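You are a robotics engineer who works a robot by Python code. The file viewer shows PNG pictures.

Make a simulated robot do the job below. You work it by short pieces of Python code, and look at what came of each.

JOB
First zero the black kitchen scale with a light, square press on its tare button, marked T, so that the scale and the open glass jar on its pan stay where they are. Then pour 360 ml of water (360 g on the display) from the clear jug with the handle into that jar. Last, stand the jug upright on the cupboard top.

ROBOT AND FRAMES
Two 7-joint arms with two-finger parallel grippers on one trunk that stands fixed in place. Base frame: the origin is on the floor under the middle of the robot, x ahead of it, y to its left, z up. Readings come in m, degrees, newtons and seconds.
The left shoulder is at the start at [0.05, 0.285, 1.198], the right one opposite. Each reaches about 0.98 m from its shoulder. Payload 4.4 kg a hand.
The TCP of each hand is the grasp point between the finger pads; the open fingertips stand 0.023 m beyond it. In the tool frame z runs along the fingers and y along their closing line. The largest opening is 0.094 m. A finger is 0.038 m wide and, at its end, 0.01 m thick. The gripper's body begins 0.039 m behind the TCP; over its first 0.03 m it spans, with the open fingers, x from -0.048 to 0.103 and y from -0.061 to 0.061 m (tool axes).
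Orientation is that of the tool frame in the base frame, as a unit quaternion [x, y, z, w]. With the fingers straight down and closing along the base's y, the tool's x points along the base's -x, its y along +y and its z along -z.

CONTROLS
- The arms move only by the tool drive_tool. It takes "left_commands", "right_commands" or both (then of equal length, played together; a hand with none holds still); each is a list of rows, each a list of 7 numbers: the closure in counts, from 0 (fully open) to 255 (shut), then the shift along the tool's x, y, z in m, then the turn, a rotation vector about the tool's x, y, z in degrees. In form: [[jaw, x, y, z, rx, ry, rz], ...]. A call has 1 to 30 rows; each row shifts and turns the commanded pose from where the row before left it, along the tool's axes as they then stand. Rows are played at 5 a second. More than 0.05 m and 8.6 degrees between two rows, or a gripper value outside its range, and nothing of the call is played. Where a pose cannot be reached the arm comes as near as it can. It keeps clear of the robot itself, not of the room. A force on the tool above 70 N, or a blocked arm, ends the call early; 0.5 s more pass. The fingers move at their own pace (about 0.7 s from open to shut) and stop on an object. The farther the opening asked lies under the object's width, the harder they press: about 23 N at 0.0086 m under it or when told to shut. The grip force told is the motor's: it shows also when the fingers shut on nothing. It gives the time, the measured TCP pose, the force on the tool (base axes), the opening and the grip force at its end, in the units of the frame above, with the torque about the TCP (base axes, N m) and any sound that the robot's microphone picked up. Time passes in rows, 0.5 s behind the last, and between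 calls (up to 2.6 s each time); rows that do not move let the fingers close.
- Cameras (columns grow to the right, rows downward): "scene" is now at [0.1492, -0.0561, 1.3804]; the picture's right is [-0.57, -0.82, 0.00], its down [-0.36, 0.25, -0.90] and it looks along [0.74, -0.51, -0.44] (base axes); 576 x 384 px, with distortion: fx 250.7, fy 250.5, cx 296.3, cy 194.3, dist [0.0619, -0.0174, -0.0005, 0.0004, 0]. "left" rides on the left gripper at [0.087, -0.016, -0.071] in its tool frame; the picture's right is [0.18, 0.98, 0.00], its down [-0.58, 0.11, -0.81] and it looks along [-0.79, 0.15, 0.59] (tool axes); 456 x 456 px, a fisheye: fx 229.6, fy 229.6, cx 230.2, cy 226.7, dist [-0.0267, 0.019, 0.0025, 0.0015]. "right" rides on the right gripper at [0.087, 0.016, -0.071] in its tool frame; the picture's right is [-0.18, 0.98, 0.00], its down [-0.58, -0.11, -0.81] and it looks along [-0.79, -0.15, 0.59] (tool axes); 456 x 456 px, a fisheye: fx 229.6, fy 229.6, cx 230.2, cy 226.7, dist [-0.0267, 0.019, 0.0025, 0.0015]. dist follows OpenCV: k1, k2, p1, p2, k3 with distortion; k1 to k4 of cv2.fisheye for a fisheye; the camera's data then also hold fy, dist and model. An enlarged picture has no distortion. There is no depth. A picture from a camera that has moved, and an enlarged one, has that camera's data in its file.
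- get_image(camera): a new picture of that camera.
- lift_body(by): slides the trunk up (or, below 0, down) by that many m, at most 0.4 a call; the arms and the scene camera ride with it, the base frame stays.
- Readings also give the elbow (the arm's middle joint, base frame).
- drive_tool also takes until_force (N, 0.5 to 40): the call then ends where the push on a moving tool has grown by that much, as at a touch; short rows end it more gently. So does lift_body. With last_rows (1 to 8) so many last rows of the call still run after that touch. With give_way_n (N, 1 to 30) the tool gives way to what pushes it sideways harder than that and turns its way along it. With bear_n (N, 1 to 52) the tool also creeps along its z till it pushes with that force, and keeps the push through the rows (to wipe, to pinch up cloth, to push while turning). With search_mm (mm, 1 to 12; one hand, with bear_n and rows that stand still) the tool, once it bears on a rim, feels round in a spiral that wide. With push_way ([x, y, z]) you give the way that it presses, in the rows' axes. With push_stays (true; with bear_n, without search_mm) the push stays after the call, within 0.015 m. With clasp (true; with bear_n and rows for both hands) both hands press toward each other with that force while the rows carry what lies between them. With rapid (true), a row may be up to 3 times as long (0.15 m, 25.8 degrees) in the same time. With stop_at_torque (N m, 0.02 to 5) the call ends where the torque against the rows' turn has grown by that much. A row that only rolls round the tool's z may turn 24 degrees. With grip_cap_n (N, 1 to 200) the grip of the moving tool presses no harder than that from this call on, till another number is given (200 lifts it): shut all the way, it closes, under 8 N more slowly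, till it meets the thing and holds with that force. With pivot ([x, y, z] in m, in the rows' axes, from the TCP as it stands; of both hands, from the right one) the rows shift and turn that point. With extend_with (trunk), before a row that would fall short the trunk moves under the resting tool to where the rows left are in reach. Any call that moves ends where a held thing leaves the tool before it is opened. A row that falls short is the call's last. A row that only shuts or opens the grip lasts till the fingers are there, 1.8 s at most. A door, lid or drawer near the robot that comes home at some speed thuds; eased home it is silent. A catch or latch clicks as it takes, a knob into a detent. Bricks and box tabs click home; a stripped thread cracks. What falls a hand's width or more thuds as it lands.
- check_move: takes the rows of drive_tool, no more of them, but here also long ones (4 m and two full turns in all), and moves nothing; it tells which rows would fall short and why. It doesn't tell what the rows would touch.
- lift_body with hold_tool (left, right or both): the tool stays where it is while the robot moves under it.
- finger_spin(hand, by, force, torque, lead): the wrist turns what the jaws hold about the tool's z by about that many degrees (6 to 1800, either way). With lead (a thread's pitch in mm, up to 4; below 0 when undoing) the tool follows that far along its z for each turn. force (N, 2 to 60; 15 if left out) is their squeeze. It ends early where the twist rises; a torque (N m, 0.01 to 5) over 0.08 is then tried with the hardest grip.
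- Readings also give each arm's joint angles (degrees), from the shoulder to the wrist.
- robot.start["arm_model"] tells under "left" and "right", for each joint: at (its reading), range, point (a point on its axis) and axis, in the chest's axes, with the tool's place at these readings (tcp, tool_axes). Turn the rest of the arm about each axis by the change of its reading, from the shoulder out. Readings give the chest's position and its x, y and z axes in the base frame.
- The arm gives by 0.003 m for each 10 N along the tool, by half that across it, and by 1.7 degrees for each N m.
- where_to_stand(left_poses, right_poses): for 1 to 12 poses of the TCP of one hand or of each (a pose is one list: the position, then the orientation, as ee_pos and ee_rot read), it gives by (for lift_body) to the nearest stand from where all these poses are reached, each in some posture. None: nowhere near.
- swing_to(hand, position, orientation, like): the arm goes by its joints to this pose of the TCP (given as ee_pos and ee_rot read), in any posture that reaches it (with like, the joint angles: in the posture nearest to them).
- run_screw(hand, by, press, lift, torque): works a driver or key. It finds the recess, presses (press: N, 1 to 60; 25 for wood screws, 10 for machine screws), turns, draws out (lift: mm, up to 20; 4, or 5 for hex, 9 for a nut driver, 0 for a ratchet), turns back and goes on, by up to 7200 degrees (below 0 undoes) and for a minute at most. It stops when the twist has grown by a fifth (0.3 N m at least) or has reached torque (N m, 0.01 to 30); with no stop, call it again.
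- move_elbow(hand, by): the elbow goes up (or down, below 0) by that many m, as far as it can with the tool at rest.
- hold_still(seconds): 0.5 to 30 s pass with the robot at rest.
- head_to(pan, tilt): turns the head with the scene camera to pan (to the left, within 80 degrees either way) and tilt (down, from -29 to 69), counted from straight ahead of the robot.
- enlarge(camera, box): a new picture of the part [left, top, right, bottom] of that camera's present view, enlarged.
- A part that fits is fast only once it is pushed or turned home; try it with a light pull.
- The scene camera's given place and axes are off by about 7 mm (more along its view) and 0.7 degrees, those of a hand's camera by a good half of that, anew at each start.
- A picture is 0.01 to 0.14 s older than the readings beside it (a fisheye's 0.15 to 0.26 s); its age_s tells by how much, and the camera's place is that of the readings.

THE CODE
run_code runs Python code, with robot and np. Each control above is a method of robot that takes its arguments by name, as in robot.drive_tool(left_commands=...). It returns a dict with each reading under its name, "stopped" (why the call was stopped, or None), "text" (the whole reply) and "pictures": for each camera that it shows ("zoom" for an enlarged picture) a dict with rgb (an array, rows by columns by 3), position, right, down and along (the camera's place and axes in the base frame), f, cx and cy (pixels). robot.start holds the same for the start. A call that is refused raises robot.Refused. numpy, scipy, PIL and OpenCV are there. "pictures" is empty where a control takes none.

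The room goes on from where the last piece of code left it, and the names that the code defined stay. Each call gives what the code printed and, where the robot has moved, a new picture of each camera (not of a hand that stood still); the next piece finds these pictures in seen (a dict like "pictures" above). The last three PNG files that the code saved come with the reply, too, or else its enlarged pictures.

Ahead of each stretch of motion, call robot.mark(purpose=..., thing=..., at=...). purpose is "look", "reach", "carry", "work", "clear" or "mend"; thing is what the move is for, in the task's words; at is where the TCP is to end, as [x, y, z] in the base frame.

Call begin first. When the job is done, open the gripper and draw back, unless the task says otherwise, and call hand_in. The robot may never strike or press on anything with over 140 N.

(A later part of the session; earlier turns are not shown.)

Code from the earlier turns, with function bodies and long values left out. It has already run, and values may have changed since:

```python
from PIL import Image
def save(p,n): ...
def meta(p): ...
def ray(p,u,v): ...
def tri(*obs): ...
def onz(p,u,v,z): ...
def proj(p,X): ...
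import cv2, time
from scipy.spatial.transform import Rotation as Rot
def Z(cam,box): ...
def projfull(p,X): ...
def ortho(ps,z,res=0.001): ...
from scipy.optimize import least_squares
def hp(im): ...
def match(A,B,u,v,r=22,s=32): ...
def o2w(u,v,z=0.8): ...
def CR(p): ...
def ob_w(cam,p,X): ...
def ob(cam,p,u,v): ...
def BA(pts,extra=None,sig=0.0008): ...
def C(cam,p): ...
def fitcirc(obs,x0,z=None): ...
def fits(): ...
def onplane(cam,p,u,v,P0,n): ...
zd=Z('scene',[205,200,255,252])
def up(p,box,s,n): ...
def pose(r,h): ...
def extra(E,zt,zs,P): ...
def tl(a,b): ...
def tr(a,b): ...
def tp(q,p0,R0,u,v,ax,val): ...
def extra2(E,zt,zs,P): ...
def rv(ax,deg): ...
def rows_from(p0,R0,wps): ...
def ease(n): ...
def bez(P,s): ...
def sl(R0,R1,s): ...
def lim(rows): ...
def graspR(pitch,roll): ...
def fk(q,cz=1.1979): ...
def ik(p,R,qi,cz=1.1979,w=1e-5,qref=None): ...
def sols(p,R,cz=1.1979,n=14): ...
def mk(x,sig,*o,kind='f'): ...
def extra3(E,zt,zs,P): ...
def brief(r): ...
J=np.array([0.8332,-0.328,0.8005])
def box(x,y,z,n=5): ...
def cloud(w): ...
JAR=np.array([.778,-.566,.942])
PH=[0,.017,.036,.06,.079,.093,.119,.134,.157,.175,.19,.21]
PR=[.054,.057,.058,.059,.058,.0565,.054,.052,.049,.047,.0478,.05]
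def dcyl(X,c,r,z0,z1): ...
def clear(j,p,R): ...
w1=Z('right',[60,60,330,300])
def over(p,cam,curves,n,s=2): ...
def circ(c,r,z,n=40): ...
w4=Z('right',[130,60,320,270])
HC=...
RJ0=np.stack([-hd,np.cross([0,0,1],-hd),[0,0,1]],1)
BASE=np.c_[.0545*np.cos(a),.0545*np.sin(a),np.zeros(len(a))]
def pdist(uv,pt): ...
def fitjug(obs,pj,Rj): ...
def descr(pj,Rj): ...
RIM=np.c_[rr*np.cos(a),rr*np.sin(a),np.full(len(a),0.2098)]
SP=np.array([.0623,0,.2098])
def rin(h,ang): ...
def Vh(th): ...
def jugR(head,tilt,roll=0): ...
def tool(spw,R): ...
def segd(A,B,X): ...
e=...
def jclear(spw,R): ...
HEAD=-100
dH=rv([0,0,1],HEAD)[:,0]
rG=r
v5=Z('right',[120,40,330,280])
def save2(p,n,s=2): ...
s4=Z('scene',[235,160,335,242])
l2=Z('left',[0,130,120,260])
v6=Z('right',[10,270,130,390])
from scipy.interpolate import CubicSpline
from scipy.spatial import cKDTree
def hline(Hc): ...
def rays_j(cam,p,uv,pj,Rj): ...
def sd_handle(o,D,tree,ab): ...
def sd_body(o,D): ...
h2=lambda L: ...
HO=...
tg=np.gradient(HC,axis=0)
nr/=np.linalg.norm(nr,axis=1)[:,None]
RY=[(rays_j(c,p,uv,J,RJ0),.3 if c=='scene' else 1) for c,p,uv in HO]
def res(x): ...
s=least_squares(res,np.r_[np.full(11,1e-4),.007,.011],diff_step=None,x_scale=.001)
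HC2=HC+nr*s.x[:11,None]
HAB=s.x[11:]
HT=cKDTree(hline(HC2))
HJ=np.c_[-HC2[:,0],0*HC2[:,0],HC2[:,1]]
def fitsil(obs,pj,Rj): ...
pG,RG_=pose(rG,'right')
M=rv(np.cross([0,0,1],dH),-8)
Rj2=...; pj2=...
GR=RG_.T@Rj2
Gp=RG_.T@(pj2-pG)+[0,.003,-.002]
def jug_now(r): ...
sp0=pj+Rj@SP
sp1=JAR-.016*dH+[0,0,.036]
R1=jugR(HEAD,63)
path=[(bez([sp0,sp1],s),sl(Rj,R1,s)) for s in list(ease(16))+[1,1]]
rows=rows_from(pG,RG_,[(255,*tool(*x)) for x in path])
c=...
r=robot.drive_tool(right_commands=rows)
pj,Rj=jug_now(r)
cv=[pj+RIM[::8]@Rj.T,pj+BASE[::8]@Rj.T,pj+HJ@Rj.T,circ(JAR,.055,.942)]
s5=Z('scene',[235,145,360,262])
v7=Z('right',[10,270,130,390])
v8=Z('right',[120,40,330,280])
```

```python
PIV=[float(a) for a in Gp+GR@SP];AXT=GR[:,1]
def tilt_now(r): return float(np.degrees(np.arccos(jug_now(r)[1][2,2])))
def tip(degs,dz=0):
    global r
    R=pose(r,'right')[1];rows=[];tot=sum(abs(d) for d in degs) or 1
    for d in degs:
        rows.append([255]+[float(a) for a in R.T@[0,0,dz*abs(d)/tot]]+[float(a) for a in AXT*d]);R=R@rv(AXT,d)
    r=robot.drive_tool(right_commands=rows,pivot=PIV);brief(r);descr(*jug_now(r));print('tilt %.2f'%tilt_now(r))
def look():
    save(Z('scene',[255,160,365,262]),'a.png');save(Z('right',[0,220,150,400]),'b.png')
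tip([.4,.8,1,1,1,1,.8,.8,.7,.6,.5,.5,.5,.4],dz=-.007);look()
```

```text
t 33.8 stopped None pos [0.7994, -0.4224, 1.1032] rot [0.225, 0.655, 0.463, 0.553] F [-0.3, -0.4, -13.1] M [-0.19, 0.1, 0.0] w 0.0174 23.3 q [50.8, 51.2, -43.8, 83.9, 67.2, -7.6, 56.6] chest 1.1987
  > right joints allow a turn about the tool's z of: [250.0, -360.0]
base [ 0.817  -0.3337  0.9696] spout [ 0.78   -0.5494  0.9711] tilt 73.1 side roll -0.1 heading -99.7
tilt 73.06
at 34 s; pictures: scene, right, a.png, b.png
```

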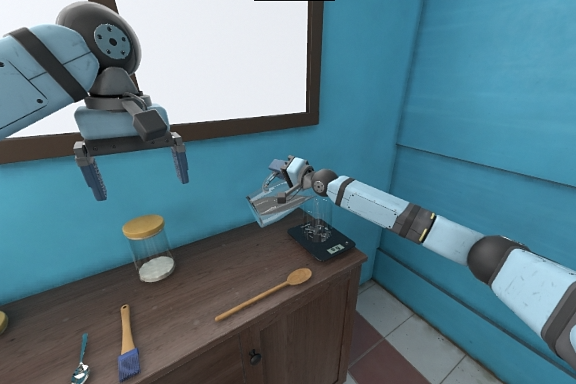

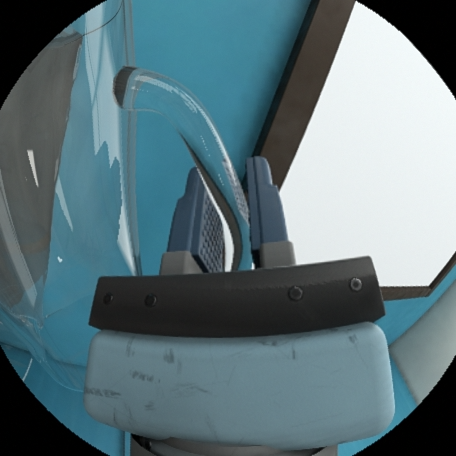

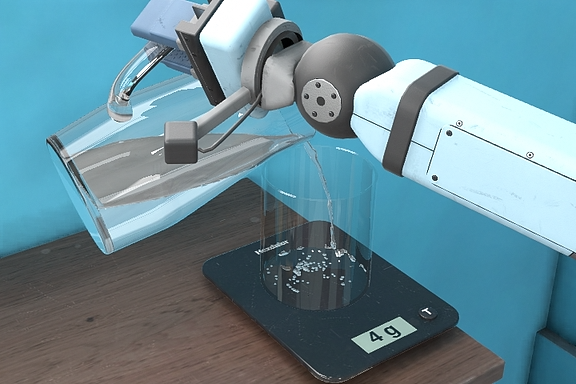

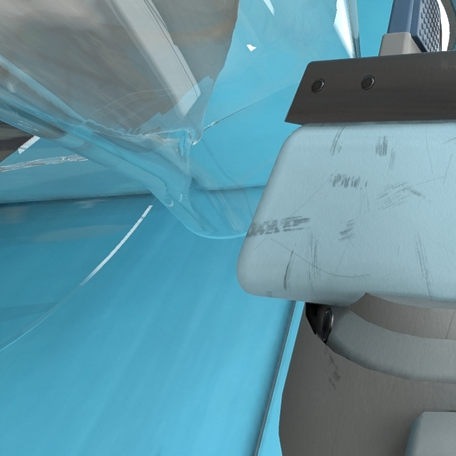

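```python
DW=np.array([[.6837,-.535,.8187],[.6837,-.5952,.8187],[.6597,-.5952,.8187],[.6597,-.535,.8187]])
LOG=[]
def disp():
    e=robot.enlarge(camera='scene',box=[312,232,360,264]);p=e['pictures']['zoom']
    U=proj(C('scene',p),DW).astype(np.float32)
    im=cv2.warpPerspective(np.asarray(p['rgb']).astype(np.uint8),cv2.getPerspectiveTransform(U,np.float32([[15,10],[195,10],[195,82],[15,82]])),(420,92))
    im[:,215:]=255;cv2.putText(im,'t%.1f a%.1f'%(r['time_s'],tilt_now(r)),(220,40),0,.7,(0,0,0),2);cv2.putText(im,e['text'][-30:].split(';')[0][-12:],(220,75),0,.6,(0,0,0),1);LOG.append(im)
def showlog(n=8): Image.fromarray(np.vstack(LOG[-n:])).save('log.png')
disp()
tip([.3]*10);disp();look();showlog()
```

```text
t 39.2 stopped None pos [0.7978, -0.4295, 1.1083] rot [0.237, 0.64, 0.481, 0.55] F [0.0, -0.3, -12.4] M [-0.27, 0.09, -0.01] w 0.0174 22.6 q [51.1, 52.1, -44.5, 83.9, 70.0, -5.6, 57.1] chest 1.1987
  > right joints allow a turn about the tool's z of: [240.0, -360.0]
base [ 0.8167 -0.334   0.9796] spout [ 0.7797 -0.5494  0.9696] tilt 76.1 side roll -0.1 heading -99.7
tilt 76.10
at 40 s; pictures: scene, right, a.png, b.png, log.png
```

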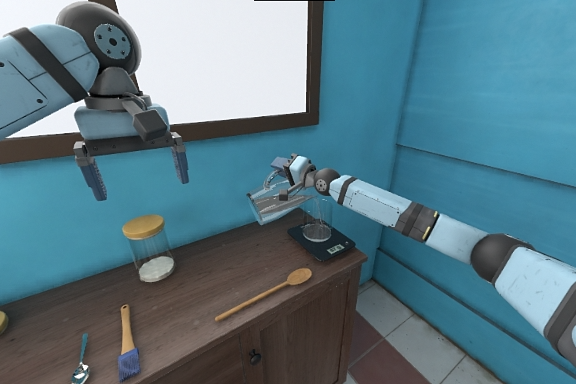

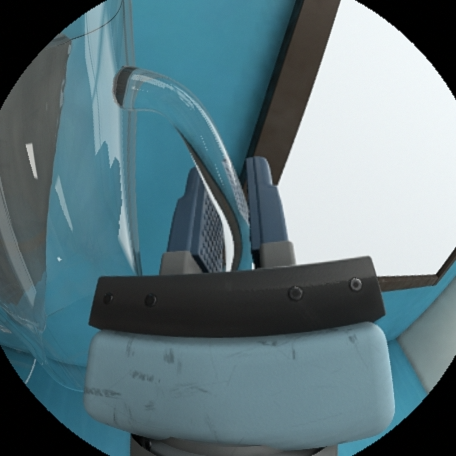

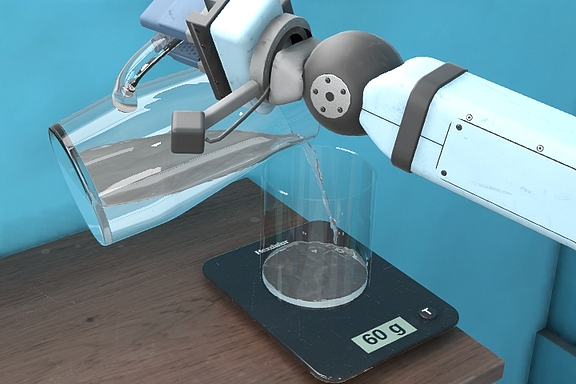

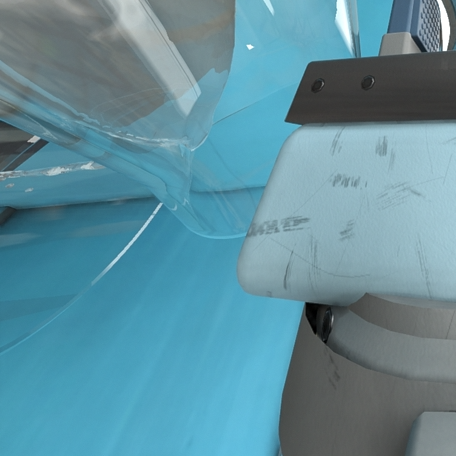

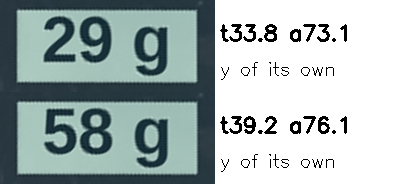

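```python
from PIL import ImageFont, ImageDraw
FONT=None
for fn in['LiberationSans-Bold.ttf','Arimo-Bold.ttf','DejaVuSans-Bold.ttf']:
    try: FONT=ImageFont.truetype(fn,64);print(fn);break
    except Exception: pass
if FONT is None: FONT=ImageFont.load_default(64);print('default font')
def glyphs(im):
    g_=cv2.cvtColor(im[15:77,19:192],cv2.COLOR_RGB2GRAY).astype(np.float32);lo,hi=np.percentile(g_,[3,80]);k=np.clip((hi-g_)/(hi-lo),0,1)
    n,lab,st,_=cv2.connectedComponentsWithStats((k>.55).astype(np.uint8));bs=sorted([s for s in st[1:] if s[3]>25],key=lambda s:s[0])[:-1];out=[]
    for x,y,w,h,_ in bs:
        m=max(1,round(w/34))
        for i in range(m):
            cx=x+w*(i+.5)/m;out.append(cv2.getRectSubPix(k*(np.abs(np.arange(k.shape[1])+.5-cx)<=w/m/2+1).astype(np.float32),(40,54),(cx-.5,y+h/2-.5)))
    return out
TM={}
def learn(im,s):
    G=glyphs(im);assert len(G)==len(s),(len(G),s)
    for g_,c in zip(G,s): TM.setdefault(c,[]).append(g_)
learn(LOG[0],'29');learn(LOG[1],'58')
def disp():
    e=robot.enlarge(camera='scene',box=[312,232,360,264]);p=e['pictures']['zoom']
    U=proj(C('scene',p),DW).astype(np.float32)
    im=cv2.warpPerspective(np.asarray(p['rgb']).astype(np.uint8),cv2.getPerspectiveTransform(U,np.float32([[15,10],[195,10],[195,82],[15,82]])),(420,92))
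    im[:,215:]=255;cv2.putText(im,'%d t%.1f a%.1f'%(len(LOG),e.get('time_s',-1),tilt_now(r)),(220,40),0,.7,(0,0,0),2);LOG.append(im);return e
e=disp();print(e['text'],e.keys())
for i in range(2):
    tip([.2]*6);disp()
look();showlog()
```

```text
default font
Traceback (most recent call last):
  File "code37", line 20, in <module>
    learn(LOG[0],'29');learn(LOG[1],'58')
    ~~~~~^^^^^^^^^^^^^
  File "code37", line 18, in learn
    G=glyphs(im);assert len(G)==len(s),(len(G),s)
  File "code37", line 14, in glyphs
    cx=x+w*(i+.5)/m;out.append(cv2.getRectSubPix(k*(np.abs(np.arange(k.shape[1])+.5-cx)<=w/m/2+1).astype(np.float32),(40,54),(cx-.5,y+h/2-.5)))
                               ~~~~~~~~~~~~~~~~~^^^^^^^^^^^^^^^^^^^^^^^^^^^^^^^^^^^^^^^^^^^^^^^^^^^^^^^^^^^^^^^^^^^^^^^^^^^^^^^^^^^^^^^^^^^^^^
cv2.error: OpenCV(4.12.0) /io/opencv/modules/imgproc/src/samplers.cpp:420: error: (-210:Unsupported format or combination of formats) Unsupported combination of input and output formats in function 'getRectSubPix'
at 40 s; pictures: none, as the robot has not moved
```

```python
def glyphs(im):
    g_=cv2.cvtColor(im[13:79,19:192],cv2.COLOR_RGB2GRAY).astype(np.float32);lo,hi=np.percentile(g_,[3,80]);k=np.clip((hi-g_)/(hi-lo),0,1)
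    n,lab,st,_=cv2.connectedComponentsWithStats((k>.55).astype(np.uint8));bs=sorted([s for s in st[1:] if s[3]>25 and s[2]>8],key=lambda s:s[0])[:-1];out=[]
    for x,y,w,h,_ in bs:
        m=max(1,round(w/34))
        for i in range(m):
            cx=x+w*(i+.5)/m;out.append(cv2.getRectSubPix((k*(np.abs(np.arange(k.shape[1])+.5-cx)<=w/m/2+1)).astype(np.float32),(40,54),(float(cx-.5),float(y+h/2-.5))))
    return out
def disp():
    e=robot.enlarge(camera='scene',box=[312,232,360,264]);p=e['pictures']['zoom']
    U=proj(C('scene',p),DW).astype(np.float32)
    im=cv2.warpPerspective(np.asarray(p['rgb']).astype(np.uint8),cv2.getPerspectiveTransform(U,np.float32([[15,10],[195,10],[195,82],[15,82]])),(420,92))
    im[:,215:]=255;cv2.putText(im,'%d t%.1f a%.1f'%(len(LOG),e.get('time_s',r['time_s']),tilt_now(r)),(220,40),0,.7,(0,0,0),2);LOG.append(im);return e
e=disp();print(e['text'],e.keys())
for i in range(2):
    tip([.2]*6);disp()
look();showlog()
learn(LOG[0],'29');learn(LOG[1],'58')
```

```text
12.04 times; it has an f, cx and cy of its own dict_keys(['stopped', 'text', '12.04 times; it has an f, cx and cy of its own', 'pictures'])
t 43.7 stopped None pos [0.7973, -0.4322, 1.1112] rot [0.242, 0.633, 0.489, 0.549] F [0.5, 0.6, -11.2] M [-0.26, 0.07, 0.01] w 0.0174 23.3 q [51.4, 52.5, -45.0, 83.8, 71.5, -4.6, 57.3] chest 1.1988
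  > right joints allow a turn about the tool's z of: [240.0, -360.0]
base [ 0.8169 -0.3337  0.9849] spout [ 0.78   -0.5489  0.9697] tilt 77.4 side roll -0.0 heading -99.7
tilt 77.45
t 45.5 stopped None pos [0.7982, -0.4352, 1.1148] rot [0.247, 0.628, 0.495, 0.547] F [0.1, -0.3, -13.2] M [-0.21, 0.08, 0.01] w 0.0174 23.4 q [52.0, 53.0, -45.8, 83.9, 72.8, -3.9, 57.6] chest 1.1987
  > right joints allow a turn about the tool's z of: [240.0, -360.0]
base [ 0.8179 -0.3344  0.9904] spout [ 0.781  -0.5492  0.9711] tilt 78.5 side roll -0.2 heading -99.7
tilt 78.53
at 46 s; pictures: scene, right, a.png, b.png, log.png
```

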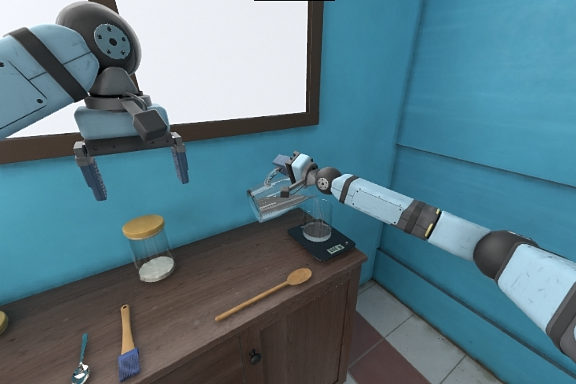

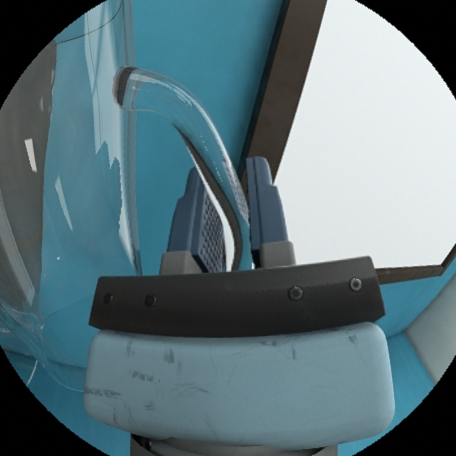

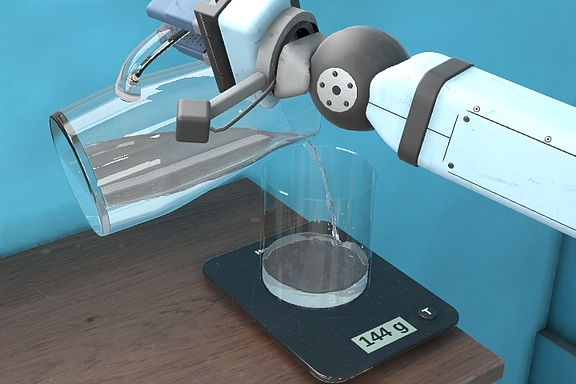

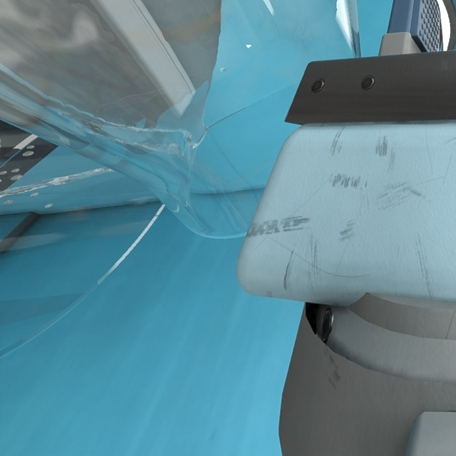

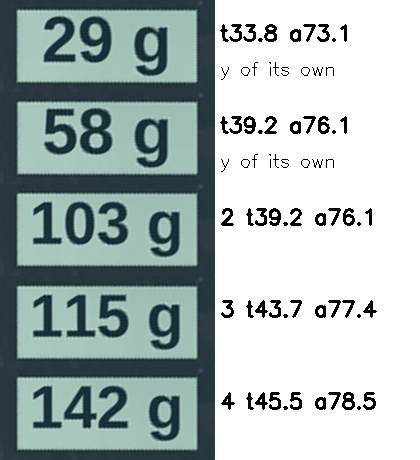

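```python
disp()
for i in range(2):
    tip([.2]*6);disp();disp()
look();showlog(5)
for i,s in[(2,'103'),(3,'115'),(4,'142')]: learn(LOG[i],s)
def ocr(im):
    s='';w=1
    for g_ in glyphs(im):
        sc_={c:max(float(np.corrcoef(g_.ravel(),t.ravel())[0,1]) for t in T) for c,T in TM.items()};c=max(sc_,key=sc_.get);s+=c;w=min(w,sc_[c])
    return s,round(w,2)
print([ocr(i) for i in LOG[-5:]])
```

```text
t 50.1 stopped None pos [0.7967, -0.4392, 1.1171] rot [0.251, 0.622, 0.501, 0.547] F [-0.1, 0.3, -10.1] M [-0.26, 0.09, 0.01] w 0.0174 22.8 q [52.8, 53.8, -47.3, 83.7, 74.5, -2.4, 57.8] chest 1.1987
  > right joints allow a turn about the tool's z of: [240.0, -360.0]
base [ 0.8172 -0.3362  0.9946] spout [ 0.7801 -0.5506  0.9713] tilt 79.6 side roll -0.0 heading -99.8
tilt 79.59
t 51.6 stopped None pos [0.7966, -0.4413, 1.1195] rot [0.255, 0.617, 0.507, 0.545] F [0.3, 0.3, -11.3] M [-0.31, 0.11, 0.01] w 0.0174 23.0 q [54.0, 54.5, -49.1, 83.6, 75.9, -1.1, 58.3] chest 1.1987
  > right joints allow a turn about the tool's z of: [240.0, -360.0]
base [ 0.8173 -0.3361  0.9989] spout [ 0.7804 -0.5501  0.9717] tilt 80.6 side roll -0.1 heading -99.8
tilt 80.61
[('125', 0.57), ('182', 0.6), ('188', 0.89), ('204', 0.99), ('205', 0.98)]
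at 52 s; pictures: scene, right, a.png, b.png, log.png
```

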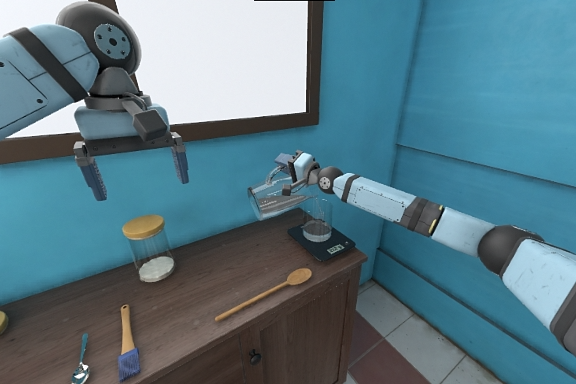

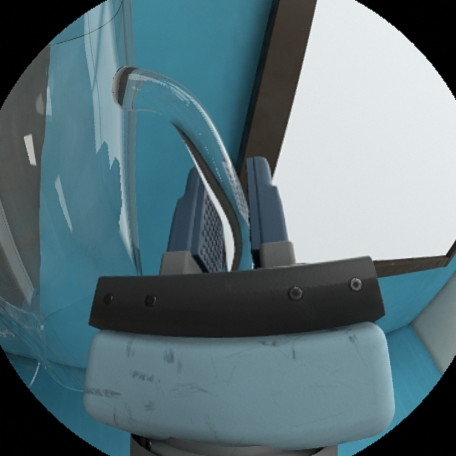

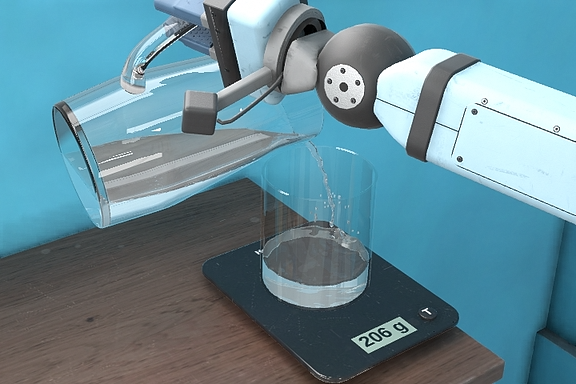

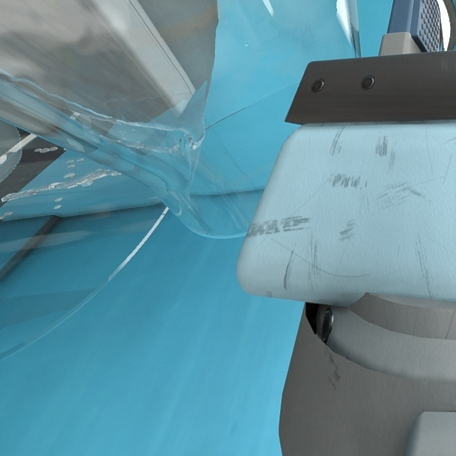

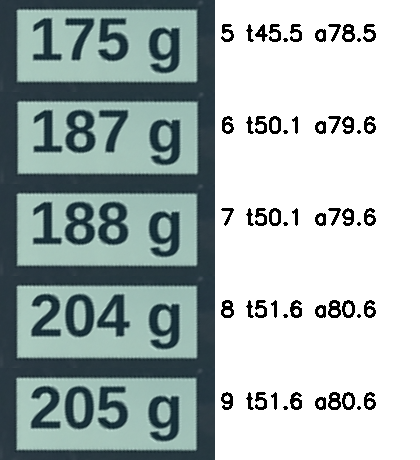

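```python
old=np.array(Image.open('a.png'));p=Z('scene',[255,160,365,262]);U=proj(C('scene',p),DW).astype(np.float32)
try:
    learn(cv2.warpPerspective(old,cv2.getPerspectiveTransform(U,np.float32([[15,10],[195,10],[195,82],[15,82]])),(420,92)),'206')
    for i,s in[(5,'175'),(6,'187'),(7,'188'),(8,'204')]: learn(LOG[i],s)
except Exception as ex: print(ex)
disp()
for i in range(2):
    tip([.22]*7);disp();disp()
look();showlog(5)
print([ocr(i) for i in LOG[-5:]])
```

```text
t 56.6 stopped None pos [0.7954, -0.4461, 1.122] rot [0.26, 0.608, 0.516, 0.545] F [-1.1, 0.3, -11.7] M [-0.27, 0.13, -0.01] w 0.0174 22.7 q [55.6, 55.7, -52.1, 83.5, 77.1, 1.3, 59.9] chest 1.1987
  > right joints allow a turn about the tool's z of: [200.0, -360.0]
base [ 0.8173 -0.3378  1.0043] spout [ 0.7805 -0.551   0.9713] tilt 82.2 side roll 0.2 heading -99.8
tilt 82.16
t 58.5 stopped None pos [0.794, -0.449, 1.1253] rot [0.266, 0.6, 0.524, 0.542] F [0.0, -0.1, -11.0] M [-0.29, 0.1, 0.01] w 0.0174 23.0 q [56.2, 56.1, -52.9, 83.5, 77.6, 2.4, 61.3] chest 1.1987
  > right joints allow a turn about the tool's z of: [200.0, -360.0]
base [ 0.8162 -0.3377  1.0106] spout [ 0.7796 -0.55    0.9718] tilt 83.7 side roll 0.1 heading -99.8
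tilt 83.66
[('234', 0.99), ('247', 1.0), ('248', 0.98), ('272', 0.99), ('274', 0.98)]
at 59 s; pictures: scene, right, a.png, b.png, log.png
```

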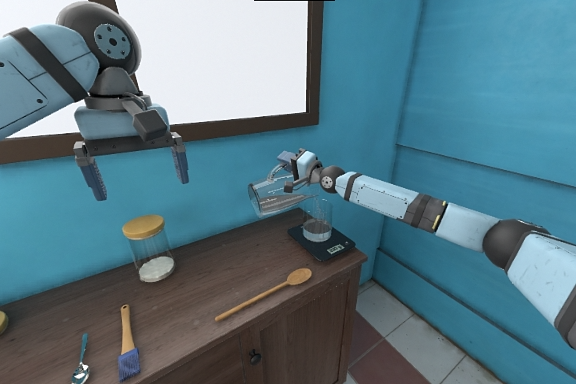

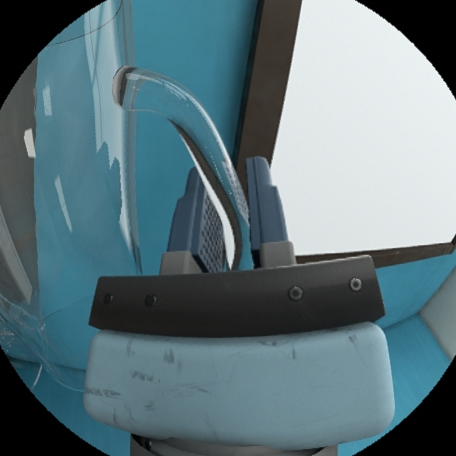

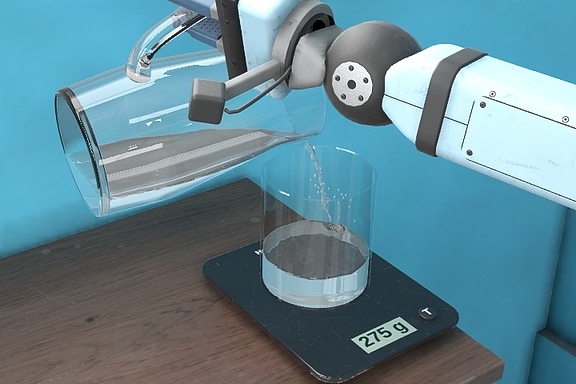

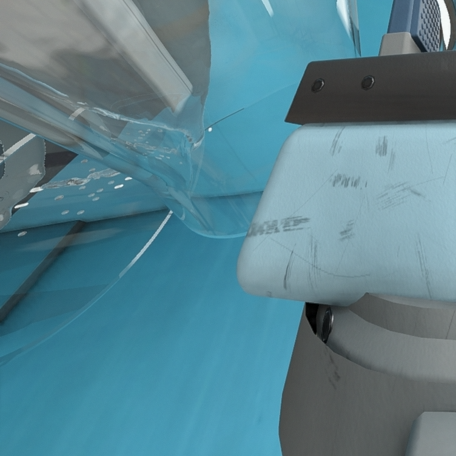

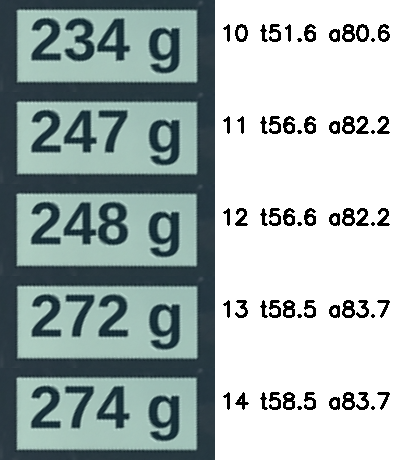

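```python
def read():
    for k in range(3):
        disp();s,w=ocr(LOG[-1])
        if w>.85 and len(s)==3: return int(s)
    return None
def qtip(degs):
    global r
    r=robot.drive_tool(right_commands=[[255,0,0,0]+[float(a) for a in AXT*d] for d in degs],pivot=PIV)
hist=[]
try:
    v=read();t=r['time_s']+3.1;hist.append((t,v))
    if v is not None and v<325: qtip([.15]*5);t=r['time_s']
    for it in range(120):
        v=read();t+=.1
        if v is None: print('no reading');break
        hist.append((t,v));old_=[h for h in hist if h[0]<=t-.9];rate=max(0,(v-old_[-1][1])/(t-old_[-1][0])) if old_ else 8
        print(round(t,1),v,round(rate,1),round(tilt_now(r),2),end=' | ')
        rem=360-v
        if rem<=1.1*rate+.5: break
        if rem>3.5*rate+3 and tilt_now(r)<86.6: d=float(np.clip((rem-3*rate)/70,.1,.3));qtip([d/2]*2);t=r['time_s']
        elif rem>2*rate+1.5: r=robot.hold_still(seconds=.5);t=r['time_s']
finally:
    tip([-1.5,-2.5,-2.5,-2,-1.5,-1,-.5,0,0])
print(read());look();showlog(4)
```

```text
62.9 309 5.4 84.09 | 63.5 313 5.8 84.65 | 64.3 320 7.9 85.18 | 65.3 330 10.0 85.39 | 66.0 337 10.0 85.39 | 66.7 341 7.9 85.39 | 67.4 344 5.0 85.39 | 68.1 346 3.6 85.39 | 68.7 348 3.1 85.39 | 69.4 349 2.3 85.39 | 70.1 351 2.1 85.39 | 70.8 352 2.1 85.62 | 71.5 353 1.4 85.43 | 72.1 354 1.5 85.43 | 72.8 354 0.8 85.43 | 73.5 355 0.7 85.5 | 74.2 362 5.7 85.5 | t 76.1 stopped None pos [0.7981, -0.4271, 1.1049] rot [0.23, 0.649, 0.469, 0.553] F [0.8, 0.0, -10.3] M [-0.15, 0.06, -0.05] w 0.0174 23.4 q [50.8, 51.5, -43.9, 83.9, 66.6, -6.9, 58.4] chest 1.1989
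  > right joints allow a turn about the tool's z of: [240.0, -360.0]
base [ 0.8166 -0.3359  0.973 ] spout [ 0.779  -0.5515  0.9703] tilt 74.2 side roll -0.1 heading -99.9
tilt 74.18
362
at 77 s; pictures: scene, right, a.png, b.png, log.png
```

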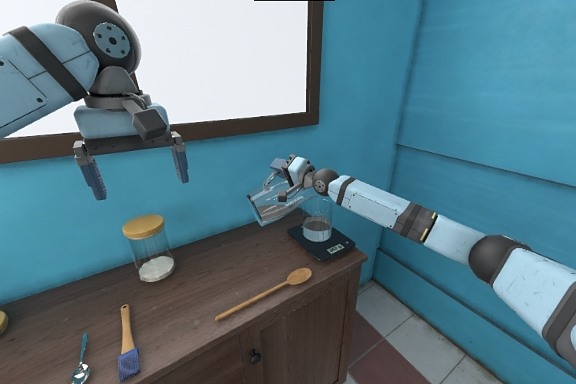

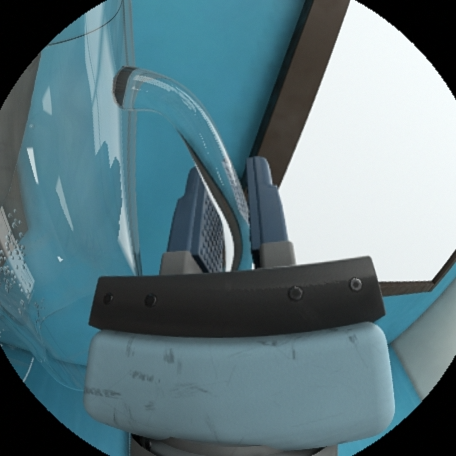

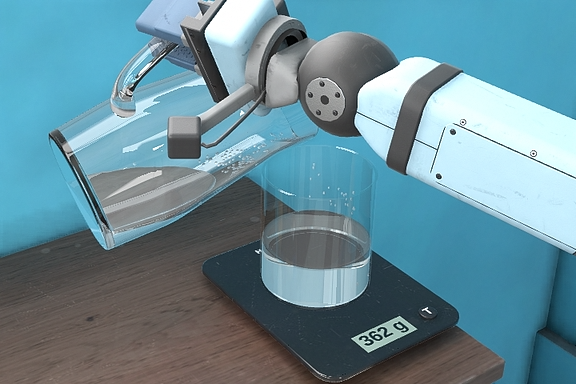

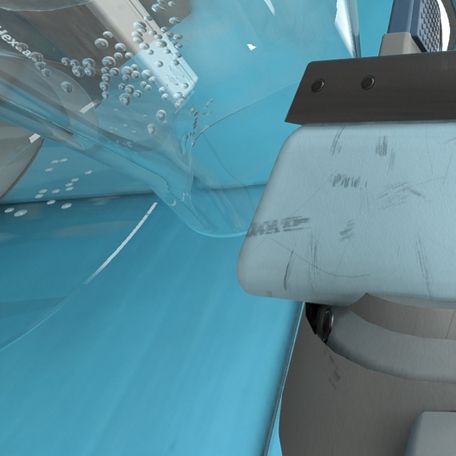

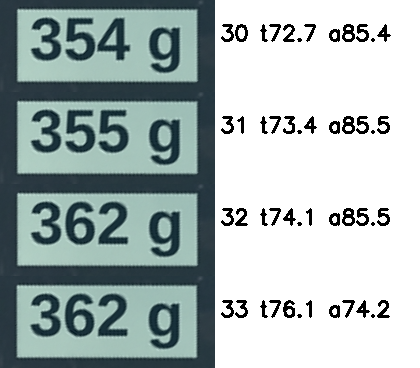

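```python
print(read())
p0,R0=pose(r,'right');pj,Rj=jug_now(r);sp0=pj+Rj@SP
R1=jugR(-106,-1);sp1=J+[0,0,.022]+R1@SP
path=[(bez([sp0,sp0+[.008,.04,.045],sp1+[-.005,-.03,.02],sp1],s),sl(Rj,R1,s)) for s in list(ease(26))+[1,1]]
cl_=np.array([jclear(*x) for x in path]);print(cl_.T)
rows=rows_from(p0,R0,[(255,*tool(*x)) for x in path]);print(lim(rows))
c=robot.check_move(right_commands=rows)['text'];print(c);assert 'every row' in c and cl_[:,0].min()>.02 and cl_[:,1].min()>.018
robot.mark(purpose='carry',thing='clear jug',at=[float(a) for a in tool(*path[-1])[0]-[0,0,.022]])
r=robot.drive_tool(right_commands=rows);brief(r);rI=r
pj,Rj=jug_now(r);descr(pj,Rj)
cv=[pj+RIM[::8]@Rj.T,pj+BASE[::8]@Rj.T,pj+HJ@Rj.T]
s6=Z('scene',[190,175,330,270]);over(s6,'scene',cv,'a.png')
l3=Z('left',[40,95,155,210]);over(l3,'left',cv,'b.png')
v9=Z('right',[120,40,330,280]);save(v9,'c.png')
```

```text
362
[[0.026 0.028 0.031 0.034 0.039 0.044 0.049 0.054 0.06  0.068 0.076 0.085 0.095 0.104 0.114 0.122 0.129 0.133 0.135 0.137 0.137 0.136 0.134 0.132 0.131 0.13  0.13
  0.13 ]
 [0.12  0.118 0.116 0.112 0.108 0.103 0.098 0.092 0.086 0.08  0.074 0.068 0.062 0.057 0.052 0.047 0.043 0.039 0.035 0.032 0.029 0.027 0.025 0.024 0.022 0.021 0.021
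  0.021]]
(np.float64(0.0174), np.float64(4.34))
every row is in reach
t 83.8 stopped None pos [0.8608, -0.226, 0.9473] rot [-0.056, 0.859, -0.069, 0.505] F [-0.1, 0.6, -9.7] M [0.86, -0.18, -0.02] w 0.0181 22.6 q [58.6, 24.2, -59.0, 70.3, 10.2, -51.5, 45.2] chest 1.1989
  > right joints allow a turn about the tool's z of: [190.0, -280.0]
base [ 0.8346 -0.3264  0.8237] spout [ 0.8189 -0.3828  1.0346] tilt 1.0 side roll -0.1 heading -106.0
at 84 s; pictures: scene, right, a.png, b.png, c.png
```

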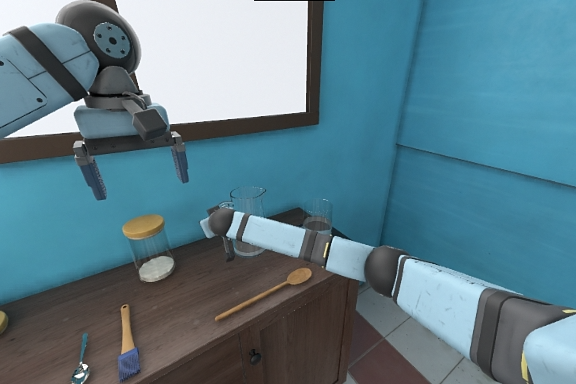

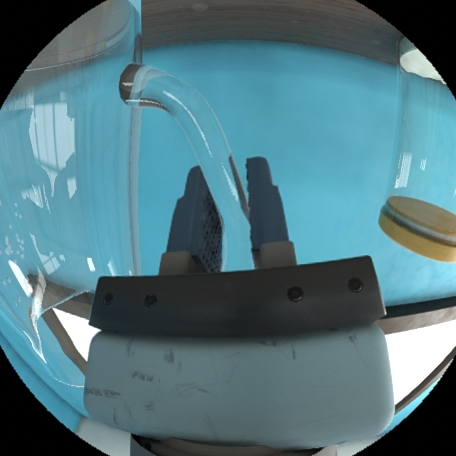

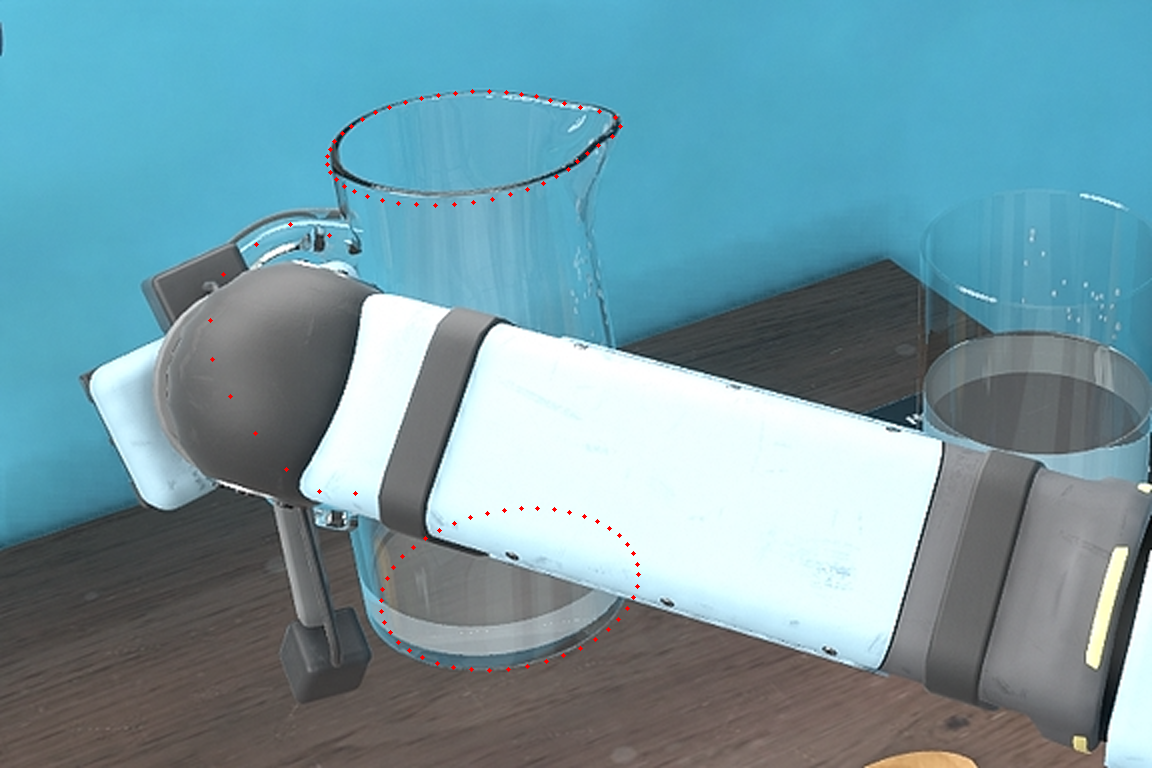

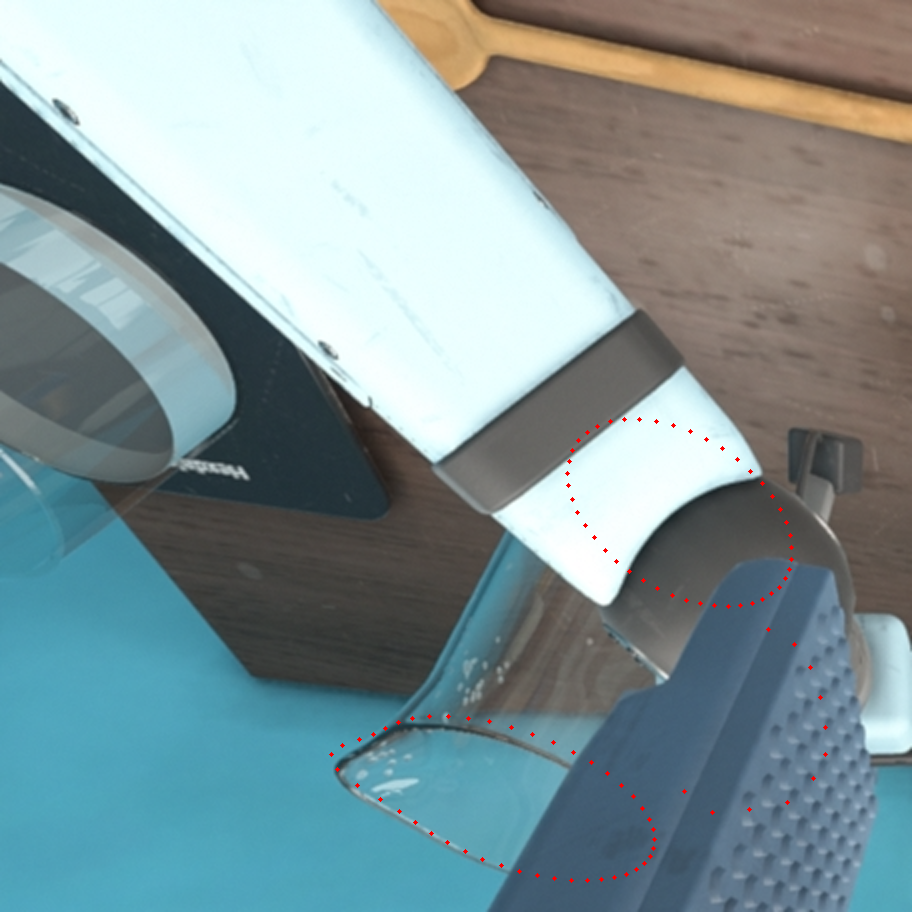

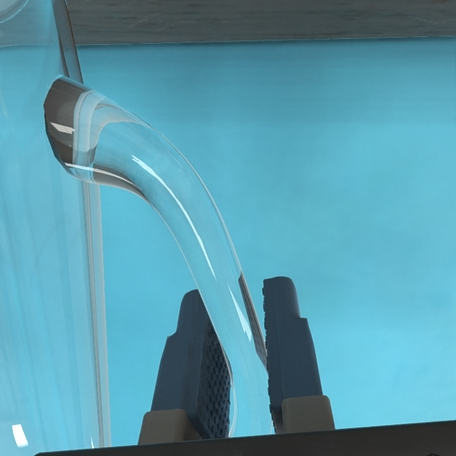

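```python
pj3,Rj3=fitjug([('scene',s6,RIM,h2([(333,157),(360,120),(420,98),(490,91),(560,100),(375,188),(440,194),(510,187),(570,167)])),('scene',s6,SP,(309.5,61)),
 ('left',l3,RIM,h2([(400,726),(450,726),(510,741),(565,763),(500,870),(440,841),(390,811)])),('left',l3,SP,(168,384)),
 ('scene',s6,BASE,h2([(378,632),(420,661),(485,671),(550,660),(600,633),(622,605)]))],pj,Rj);descr(pj3,Rj3);print(Rj3[:,2],(pj3+BASE@Rj3.T)[:,2].min())
pI,RI=pose(rI,'right');print(((pj3+HJ@Rj3.T-pI)@RI).round(3))
pj4,Rj4=fitsil([('scene',s6,'rim',h2([(333,157),(360,120),(420,98),(490,91),(560,100),(375,188),(440,194),(510,187),(570,167),(619,122),(605,108)])),
 ('left',l3,'rim',h2([(400,726),(450,726),(510,741),(565,763),(500,870),(440,841),(390,811),(336,768),(360,748)])),
 ('scene',s6,'body',h2([(378,632),(420,661),(485,671),(550,660),(600,633),(622,605),(356,560),(612,335)])),
 ('right',v9,'body',[(73,10),(83,75),(100,200),(104,310),(109,420)]),
 ('right',v9,'handle',[(100,95),(150,125),(185,160),(215,210),(240,270),(95,184),(130,192),(160,222),(185,270)])],pj3,Rj3);descr(pj4,Rj4);print(Rj4[:,2],(pj4+BASE@Rj4.T)[:,2].min())
```

```text
res [ 0.3 -0.5  0.1  0.5  0.9  1.2  0.1  0.2  1.2  0.8 -2.   0.7 -0.4 -1.2 -0.5  1.9  1.1  1.4 -0.4  0.2  0.2  0.   0.3  0.6  0.5 -0.2]
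base [ 0.8355 -0.3222  0.822 ] spout [ 0.8284 -0.3883  1.0305] tilt 2.3 side roll -2.1 heading -102.6
[ 0.03125323 -0.02569883  0.99918107] 0.8198080716524635
[[-0.036 -0.058 -0.031]
 [-0.046 -0.047 -0.033]
 [-0.044 -0.033 -0.028]
 [-0.039 -0.018 -0.022]
 [-0.025 -0.007 -0.012]
 [-0.011 -0.002 -0.004]
 [ 0.006 -0.002  0.003]
 [ 0.025 -0.005  0.011]
 [ 0.044 -0.009  0.018]
 [ 0.059 -0.017  0.023]
 [ 0.066 -0.03   0.023]]
res mm [ 0.3 -0.2  0.3  0.5  0.4  0.9  0.2  0.2  0.9  0.1  0.   0.3 -0.5 -1.1 -0.5  1.8  1.   0.5 -0.1  0.3  0.5  0.1  0.1  0.2  0.1 -0.3  0.6 -1.4 -0.5 -1.  -1.4 -2.4 -2.
  0.8  0.9  1.2  1.   0.7  1.8  0.3 -0.6 -0.1]
base [ 0.8341 -0.3221  0.8223] spout [ 0.8318 -0.389   1.0307] tilt 2.5 side roll -2.2 heading -98.8
[ 0.03457868 -0.02552718  0.99907591] 0.8199584578945561
at 84 s; pictures: none, as the robot has not moved
```

```python
zj=(Rj3[:,2]+Rj4[:,2])/2;ax=np.cross(zj,[0,0,1]);ang=np.degrees(np.arcsin(np.linalg.norm(ax)));b0=(pj3+pj4)/2
W=[]
for s,dz in zip(list(ease(5))+[1]*13,np.cumsum([.002,.004,.005,.004,.002]+[.001]*13)):
    M=rv(ax,ang*s);W.append((255,b0+[0,-.003*s,-dz]+M@(pI-b0),M@RI))
robot.mark(purpose='carry',thing='clear jug',at=[float(a) for a in W[9][1]])
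r=robot.drive_tool(right_commands=rows_from(pI,RI,W),until_force=7);brief(r);rJ=r
p1,R1=pose(r,'right');M=R1@RI.T;pj=p1+M@(pj3-pI);Rj=M@Rj3;descr(pj,Rj)
s7=Z('scene',[190,175,330,270]);over(s7,'scene',[pj+RIM[::8]@Rj.T,pj+BASE[::8]@Rj.T],'a.png')
save(Z('right',[120,40,330,280]),'c.png')
```

```text
t 86.9 stopped stopped in row 13 (right hand): the force on the tool changed by as much as was asked; the commanded pose now lies on the row's line, as far along as the tool got pos [0.858, -0.2255, 0.9243] rot [-0.062, 0.849, -0.086, 0.517] F [0.5, -0.4, -5.9] M [0.68, -0.24, 0.0] w 0.0181 22.5 q [56.6, 23.7, -59.4, 69.6, 5.2, -49.8, 47.1] chest 1.1963
  > right joints allow a turn about the tool's z of: [190.0, -280.0]
  > stopped in row 13 (right hand): the force on the tool changed by as much as was asked; the commanded pose now lies on the row's line, as far along as the tool got
base [ 0.8362 -0.326   0.8017] spout [ 0.8222 -0.3847  1.0121] tilt 0.5 side roll 0.2 heading -102.9
at 87 s; pictures: scene, right, a.png, c.png
```

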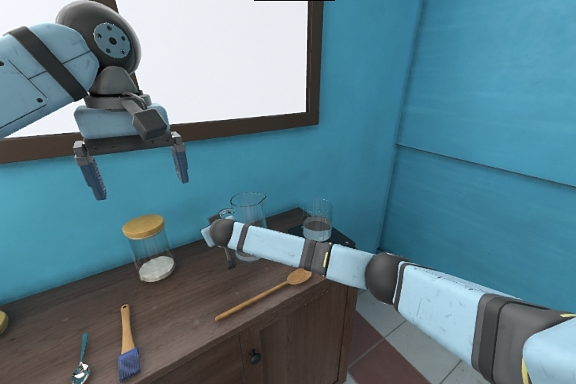

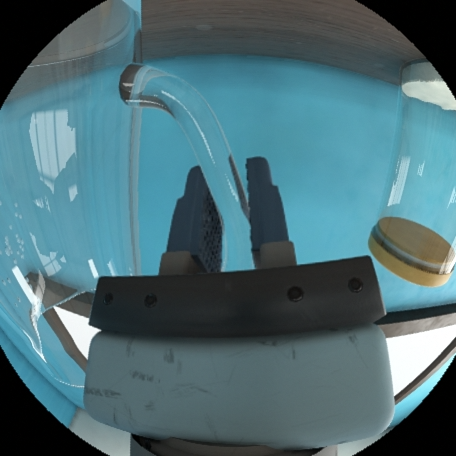

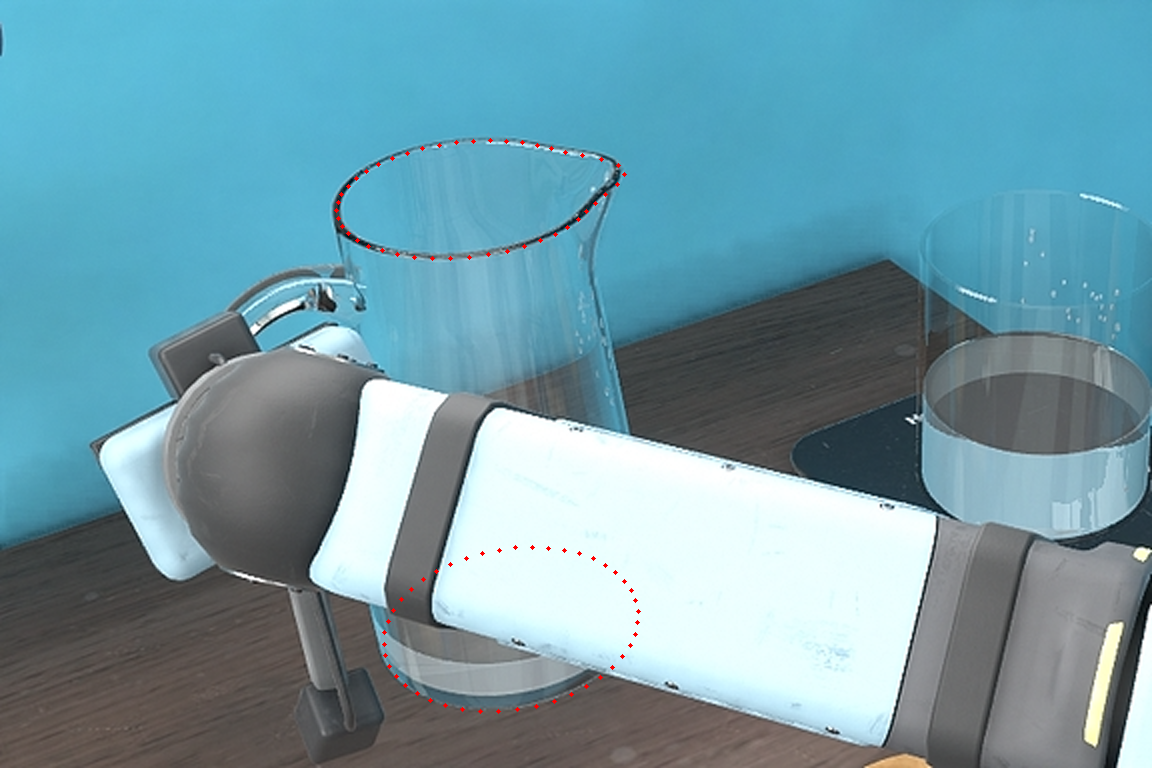

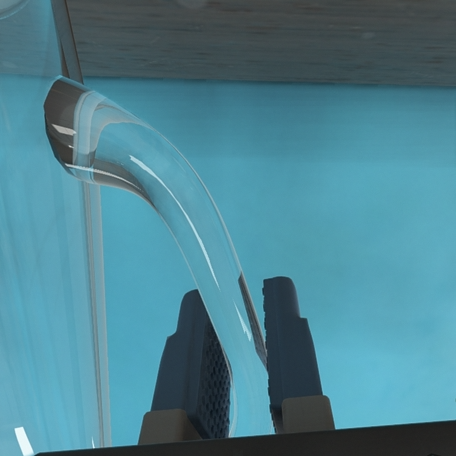

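```python
Jn=pj.copy();HL=hline(HC2);HLw=pj+np.c_[-HL[:,0],0*HL[:,0],HL[:,1]]@Rj.T;ht=cKDTree(HLw)
def clear2(j,p,R):
    X=p+cloud(.094*(1-j/255))@R.T;Y=(X-pj)@Rj
    return round(dcyl(Y,np.zeros(3),np.interp(Y[:,2],PH,PR),0,.211),3),round(ht.query(X)[0].min()-.007,3)
pb=p1-[0,0,.0012];pend=pb-0.14*R1[:,2]+[0,.008,0]
Wo=[(255,pb,R1),(222,pb,R1),(208,pb,R1),(195,pb,R1),(175,pb,R1),(152,pb,R1),(152,pb,R1)]
Wr=[(152 if s<.55 else max(0,152*(1-(s-.55)/.4)),bez([pb,pb-0.06*R1[:,2]+.003*R1[:,1],pend],s),R1) for s in ease(12)]
print(np.array([clear2(*w) for w in Wr]).T,pend)
robot.mark(purpose='clear',thing='clear jug',at=[float(a) for a in pend])
r=robot.drive_tool(right_commands=rows_from(p1,R1,Wo));brief(r)
ok=r['right_grip_width']>.034 and np.linalg.norm(r['right_ft_force'])<2.5 and min(min(clear2(*w)) for w in Wr)>0.001
print(ok)
if ok:
    r=robot.drive_tool(right_commands=rows_from(pb,R1,Wr));brief(r)
save(Z('scene',[190,170,380,290]),'a.png')
```

```text
[[0.005 0.009 0.012 0.016 0.019 0.025 0.03  0.034 0.037 0.041 0.045 0.048]
 [0.006 0.006 0.006 0.006 0.009 0.021 0.033 0.046 0.058 0.069 0.077 0.081]] [ 0.7335224  -0.20602351  0.98613663]
t 89.3 stopped None pos [0.8591, -0.227, 0.9222] rot [-0.061, 0.847, -0.083, 0.521] F [-1.3, 0.1, -0.4] M [-0.02, 0.02, 0.03] w 0.038 0.0 q [56.4, 23.7, -59.1, 69.1, 4.8, -49.0, 47.3] chest 1.1964
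  > right joints allow a turn about the tool's z of: [190.0, -280.0]
True
t 91.9 stopped None pos [0.7324, -0.2085, 0.9847] rot [-0.062, 0.847, -0.082, 0.521] F [0.2, 0.1, 0.9] M [0.01, 0.0, 0.02] w 0.0938 0.0 q [51.8, 33.4, -57.9, 99.1, 4.9, -68.3, 50.4] chest 1.1973
  > right joints allow a turn about the tool's z of: [170.0, -290.0]
at 92 s; pictures: scene, right, a.png
```

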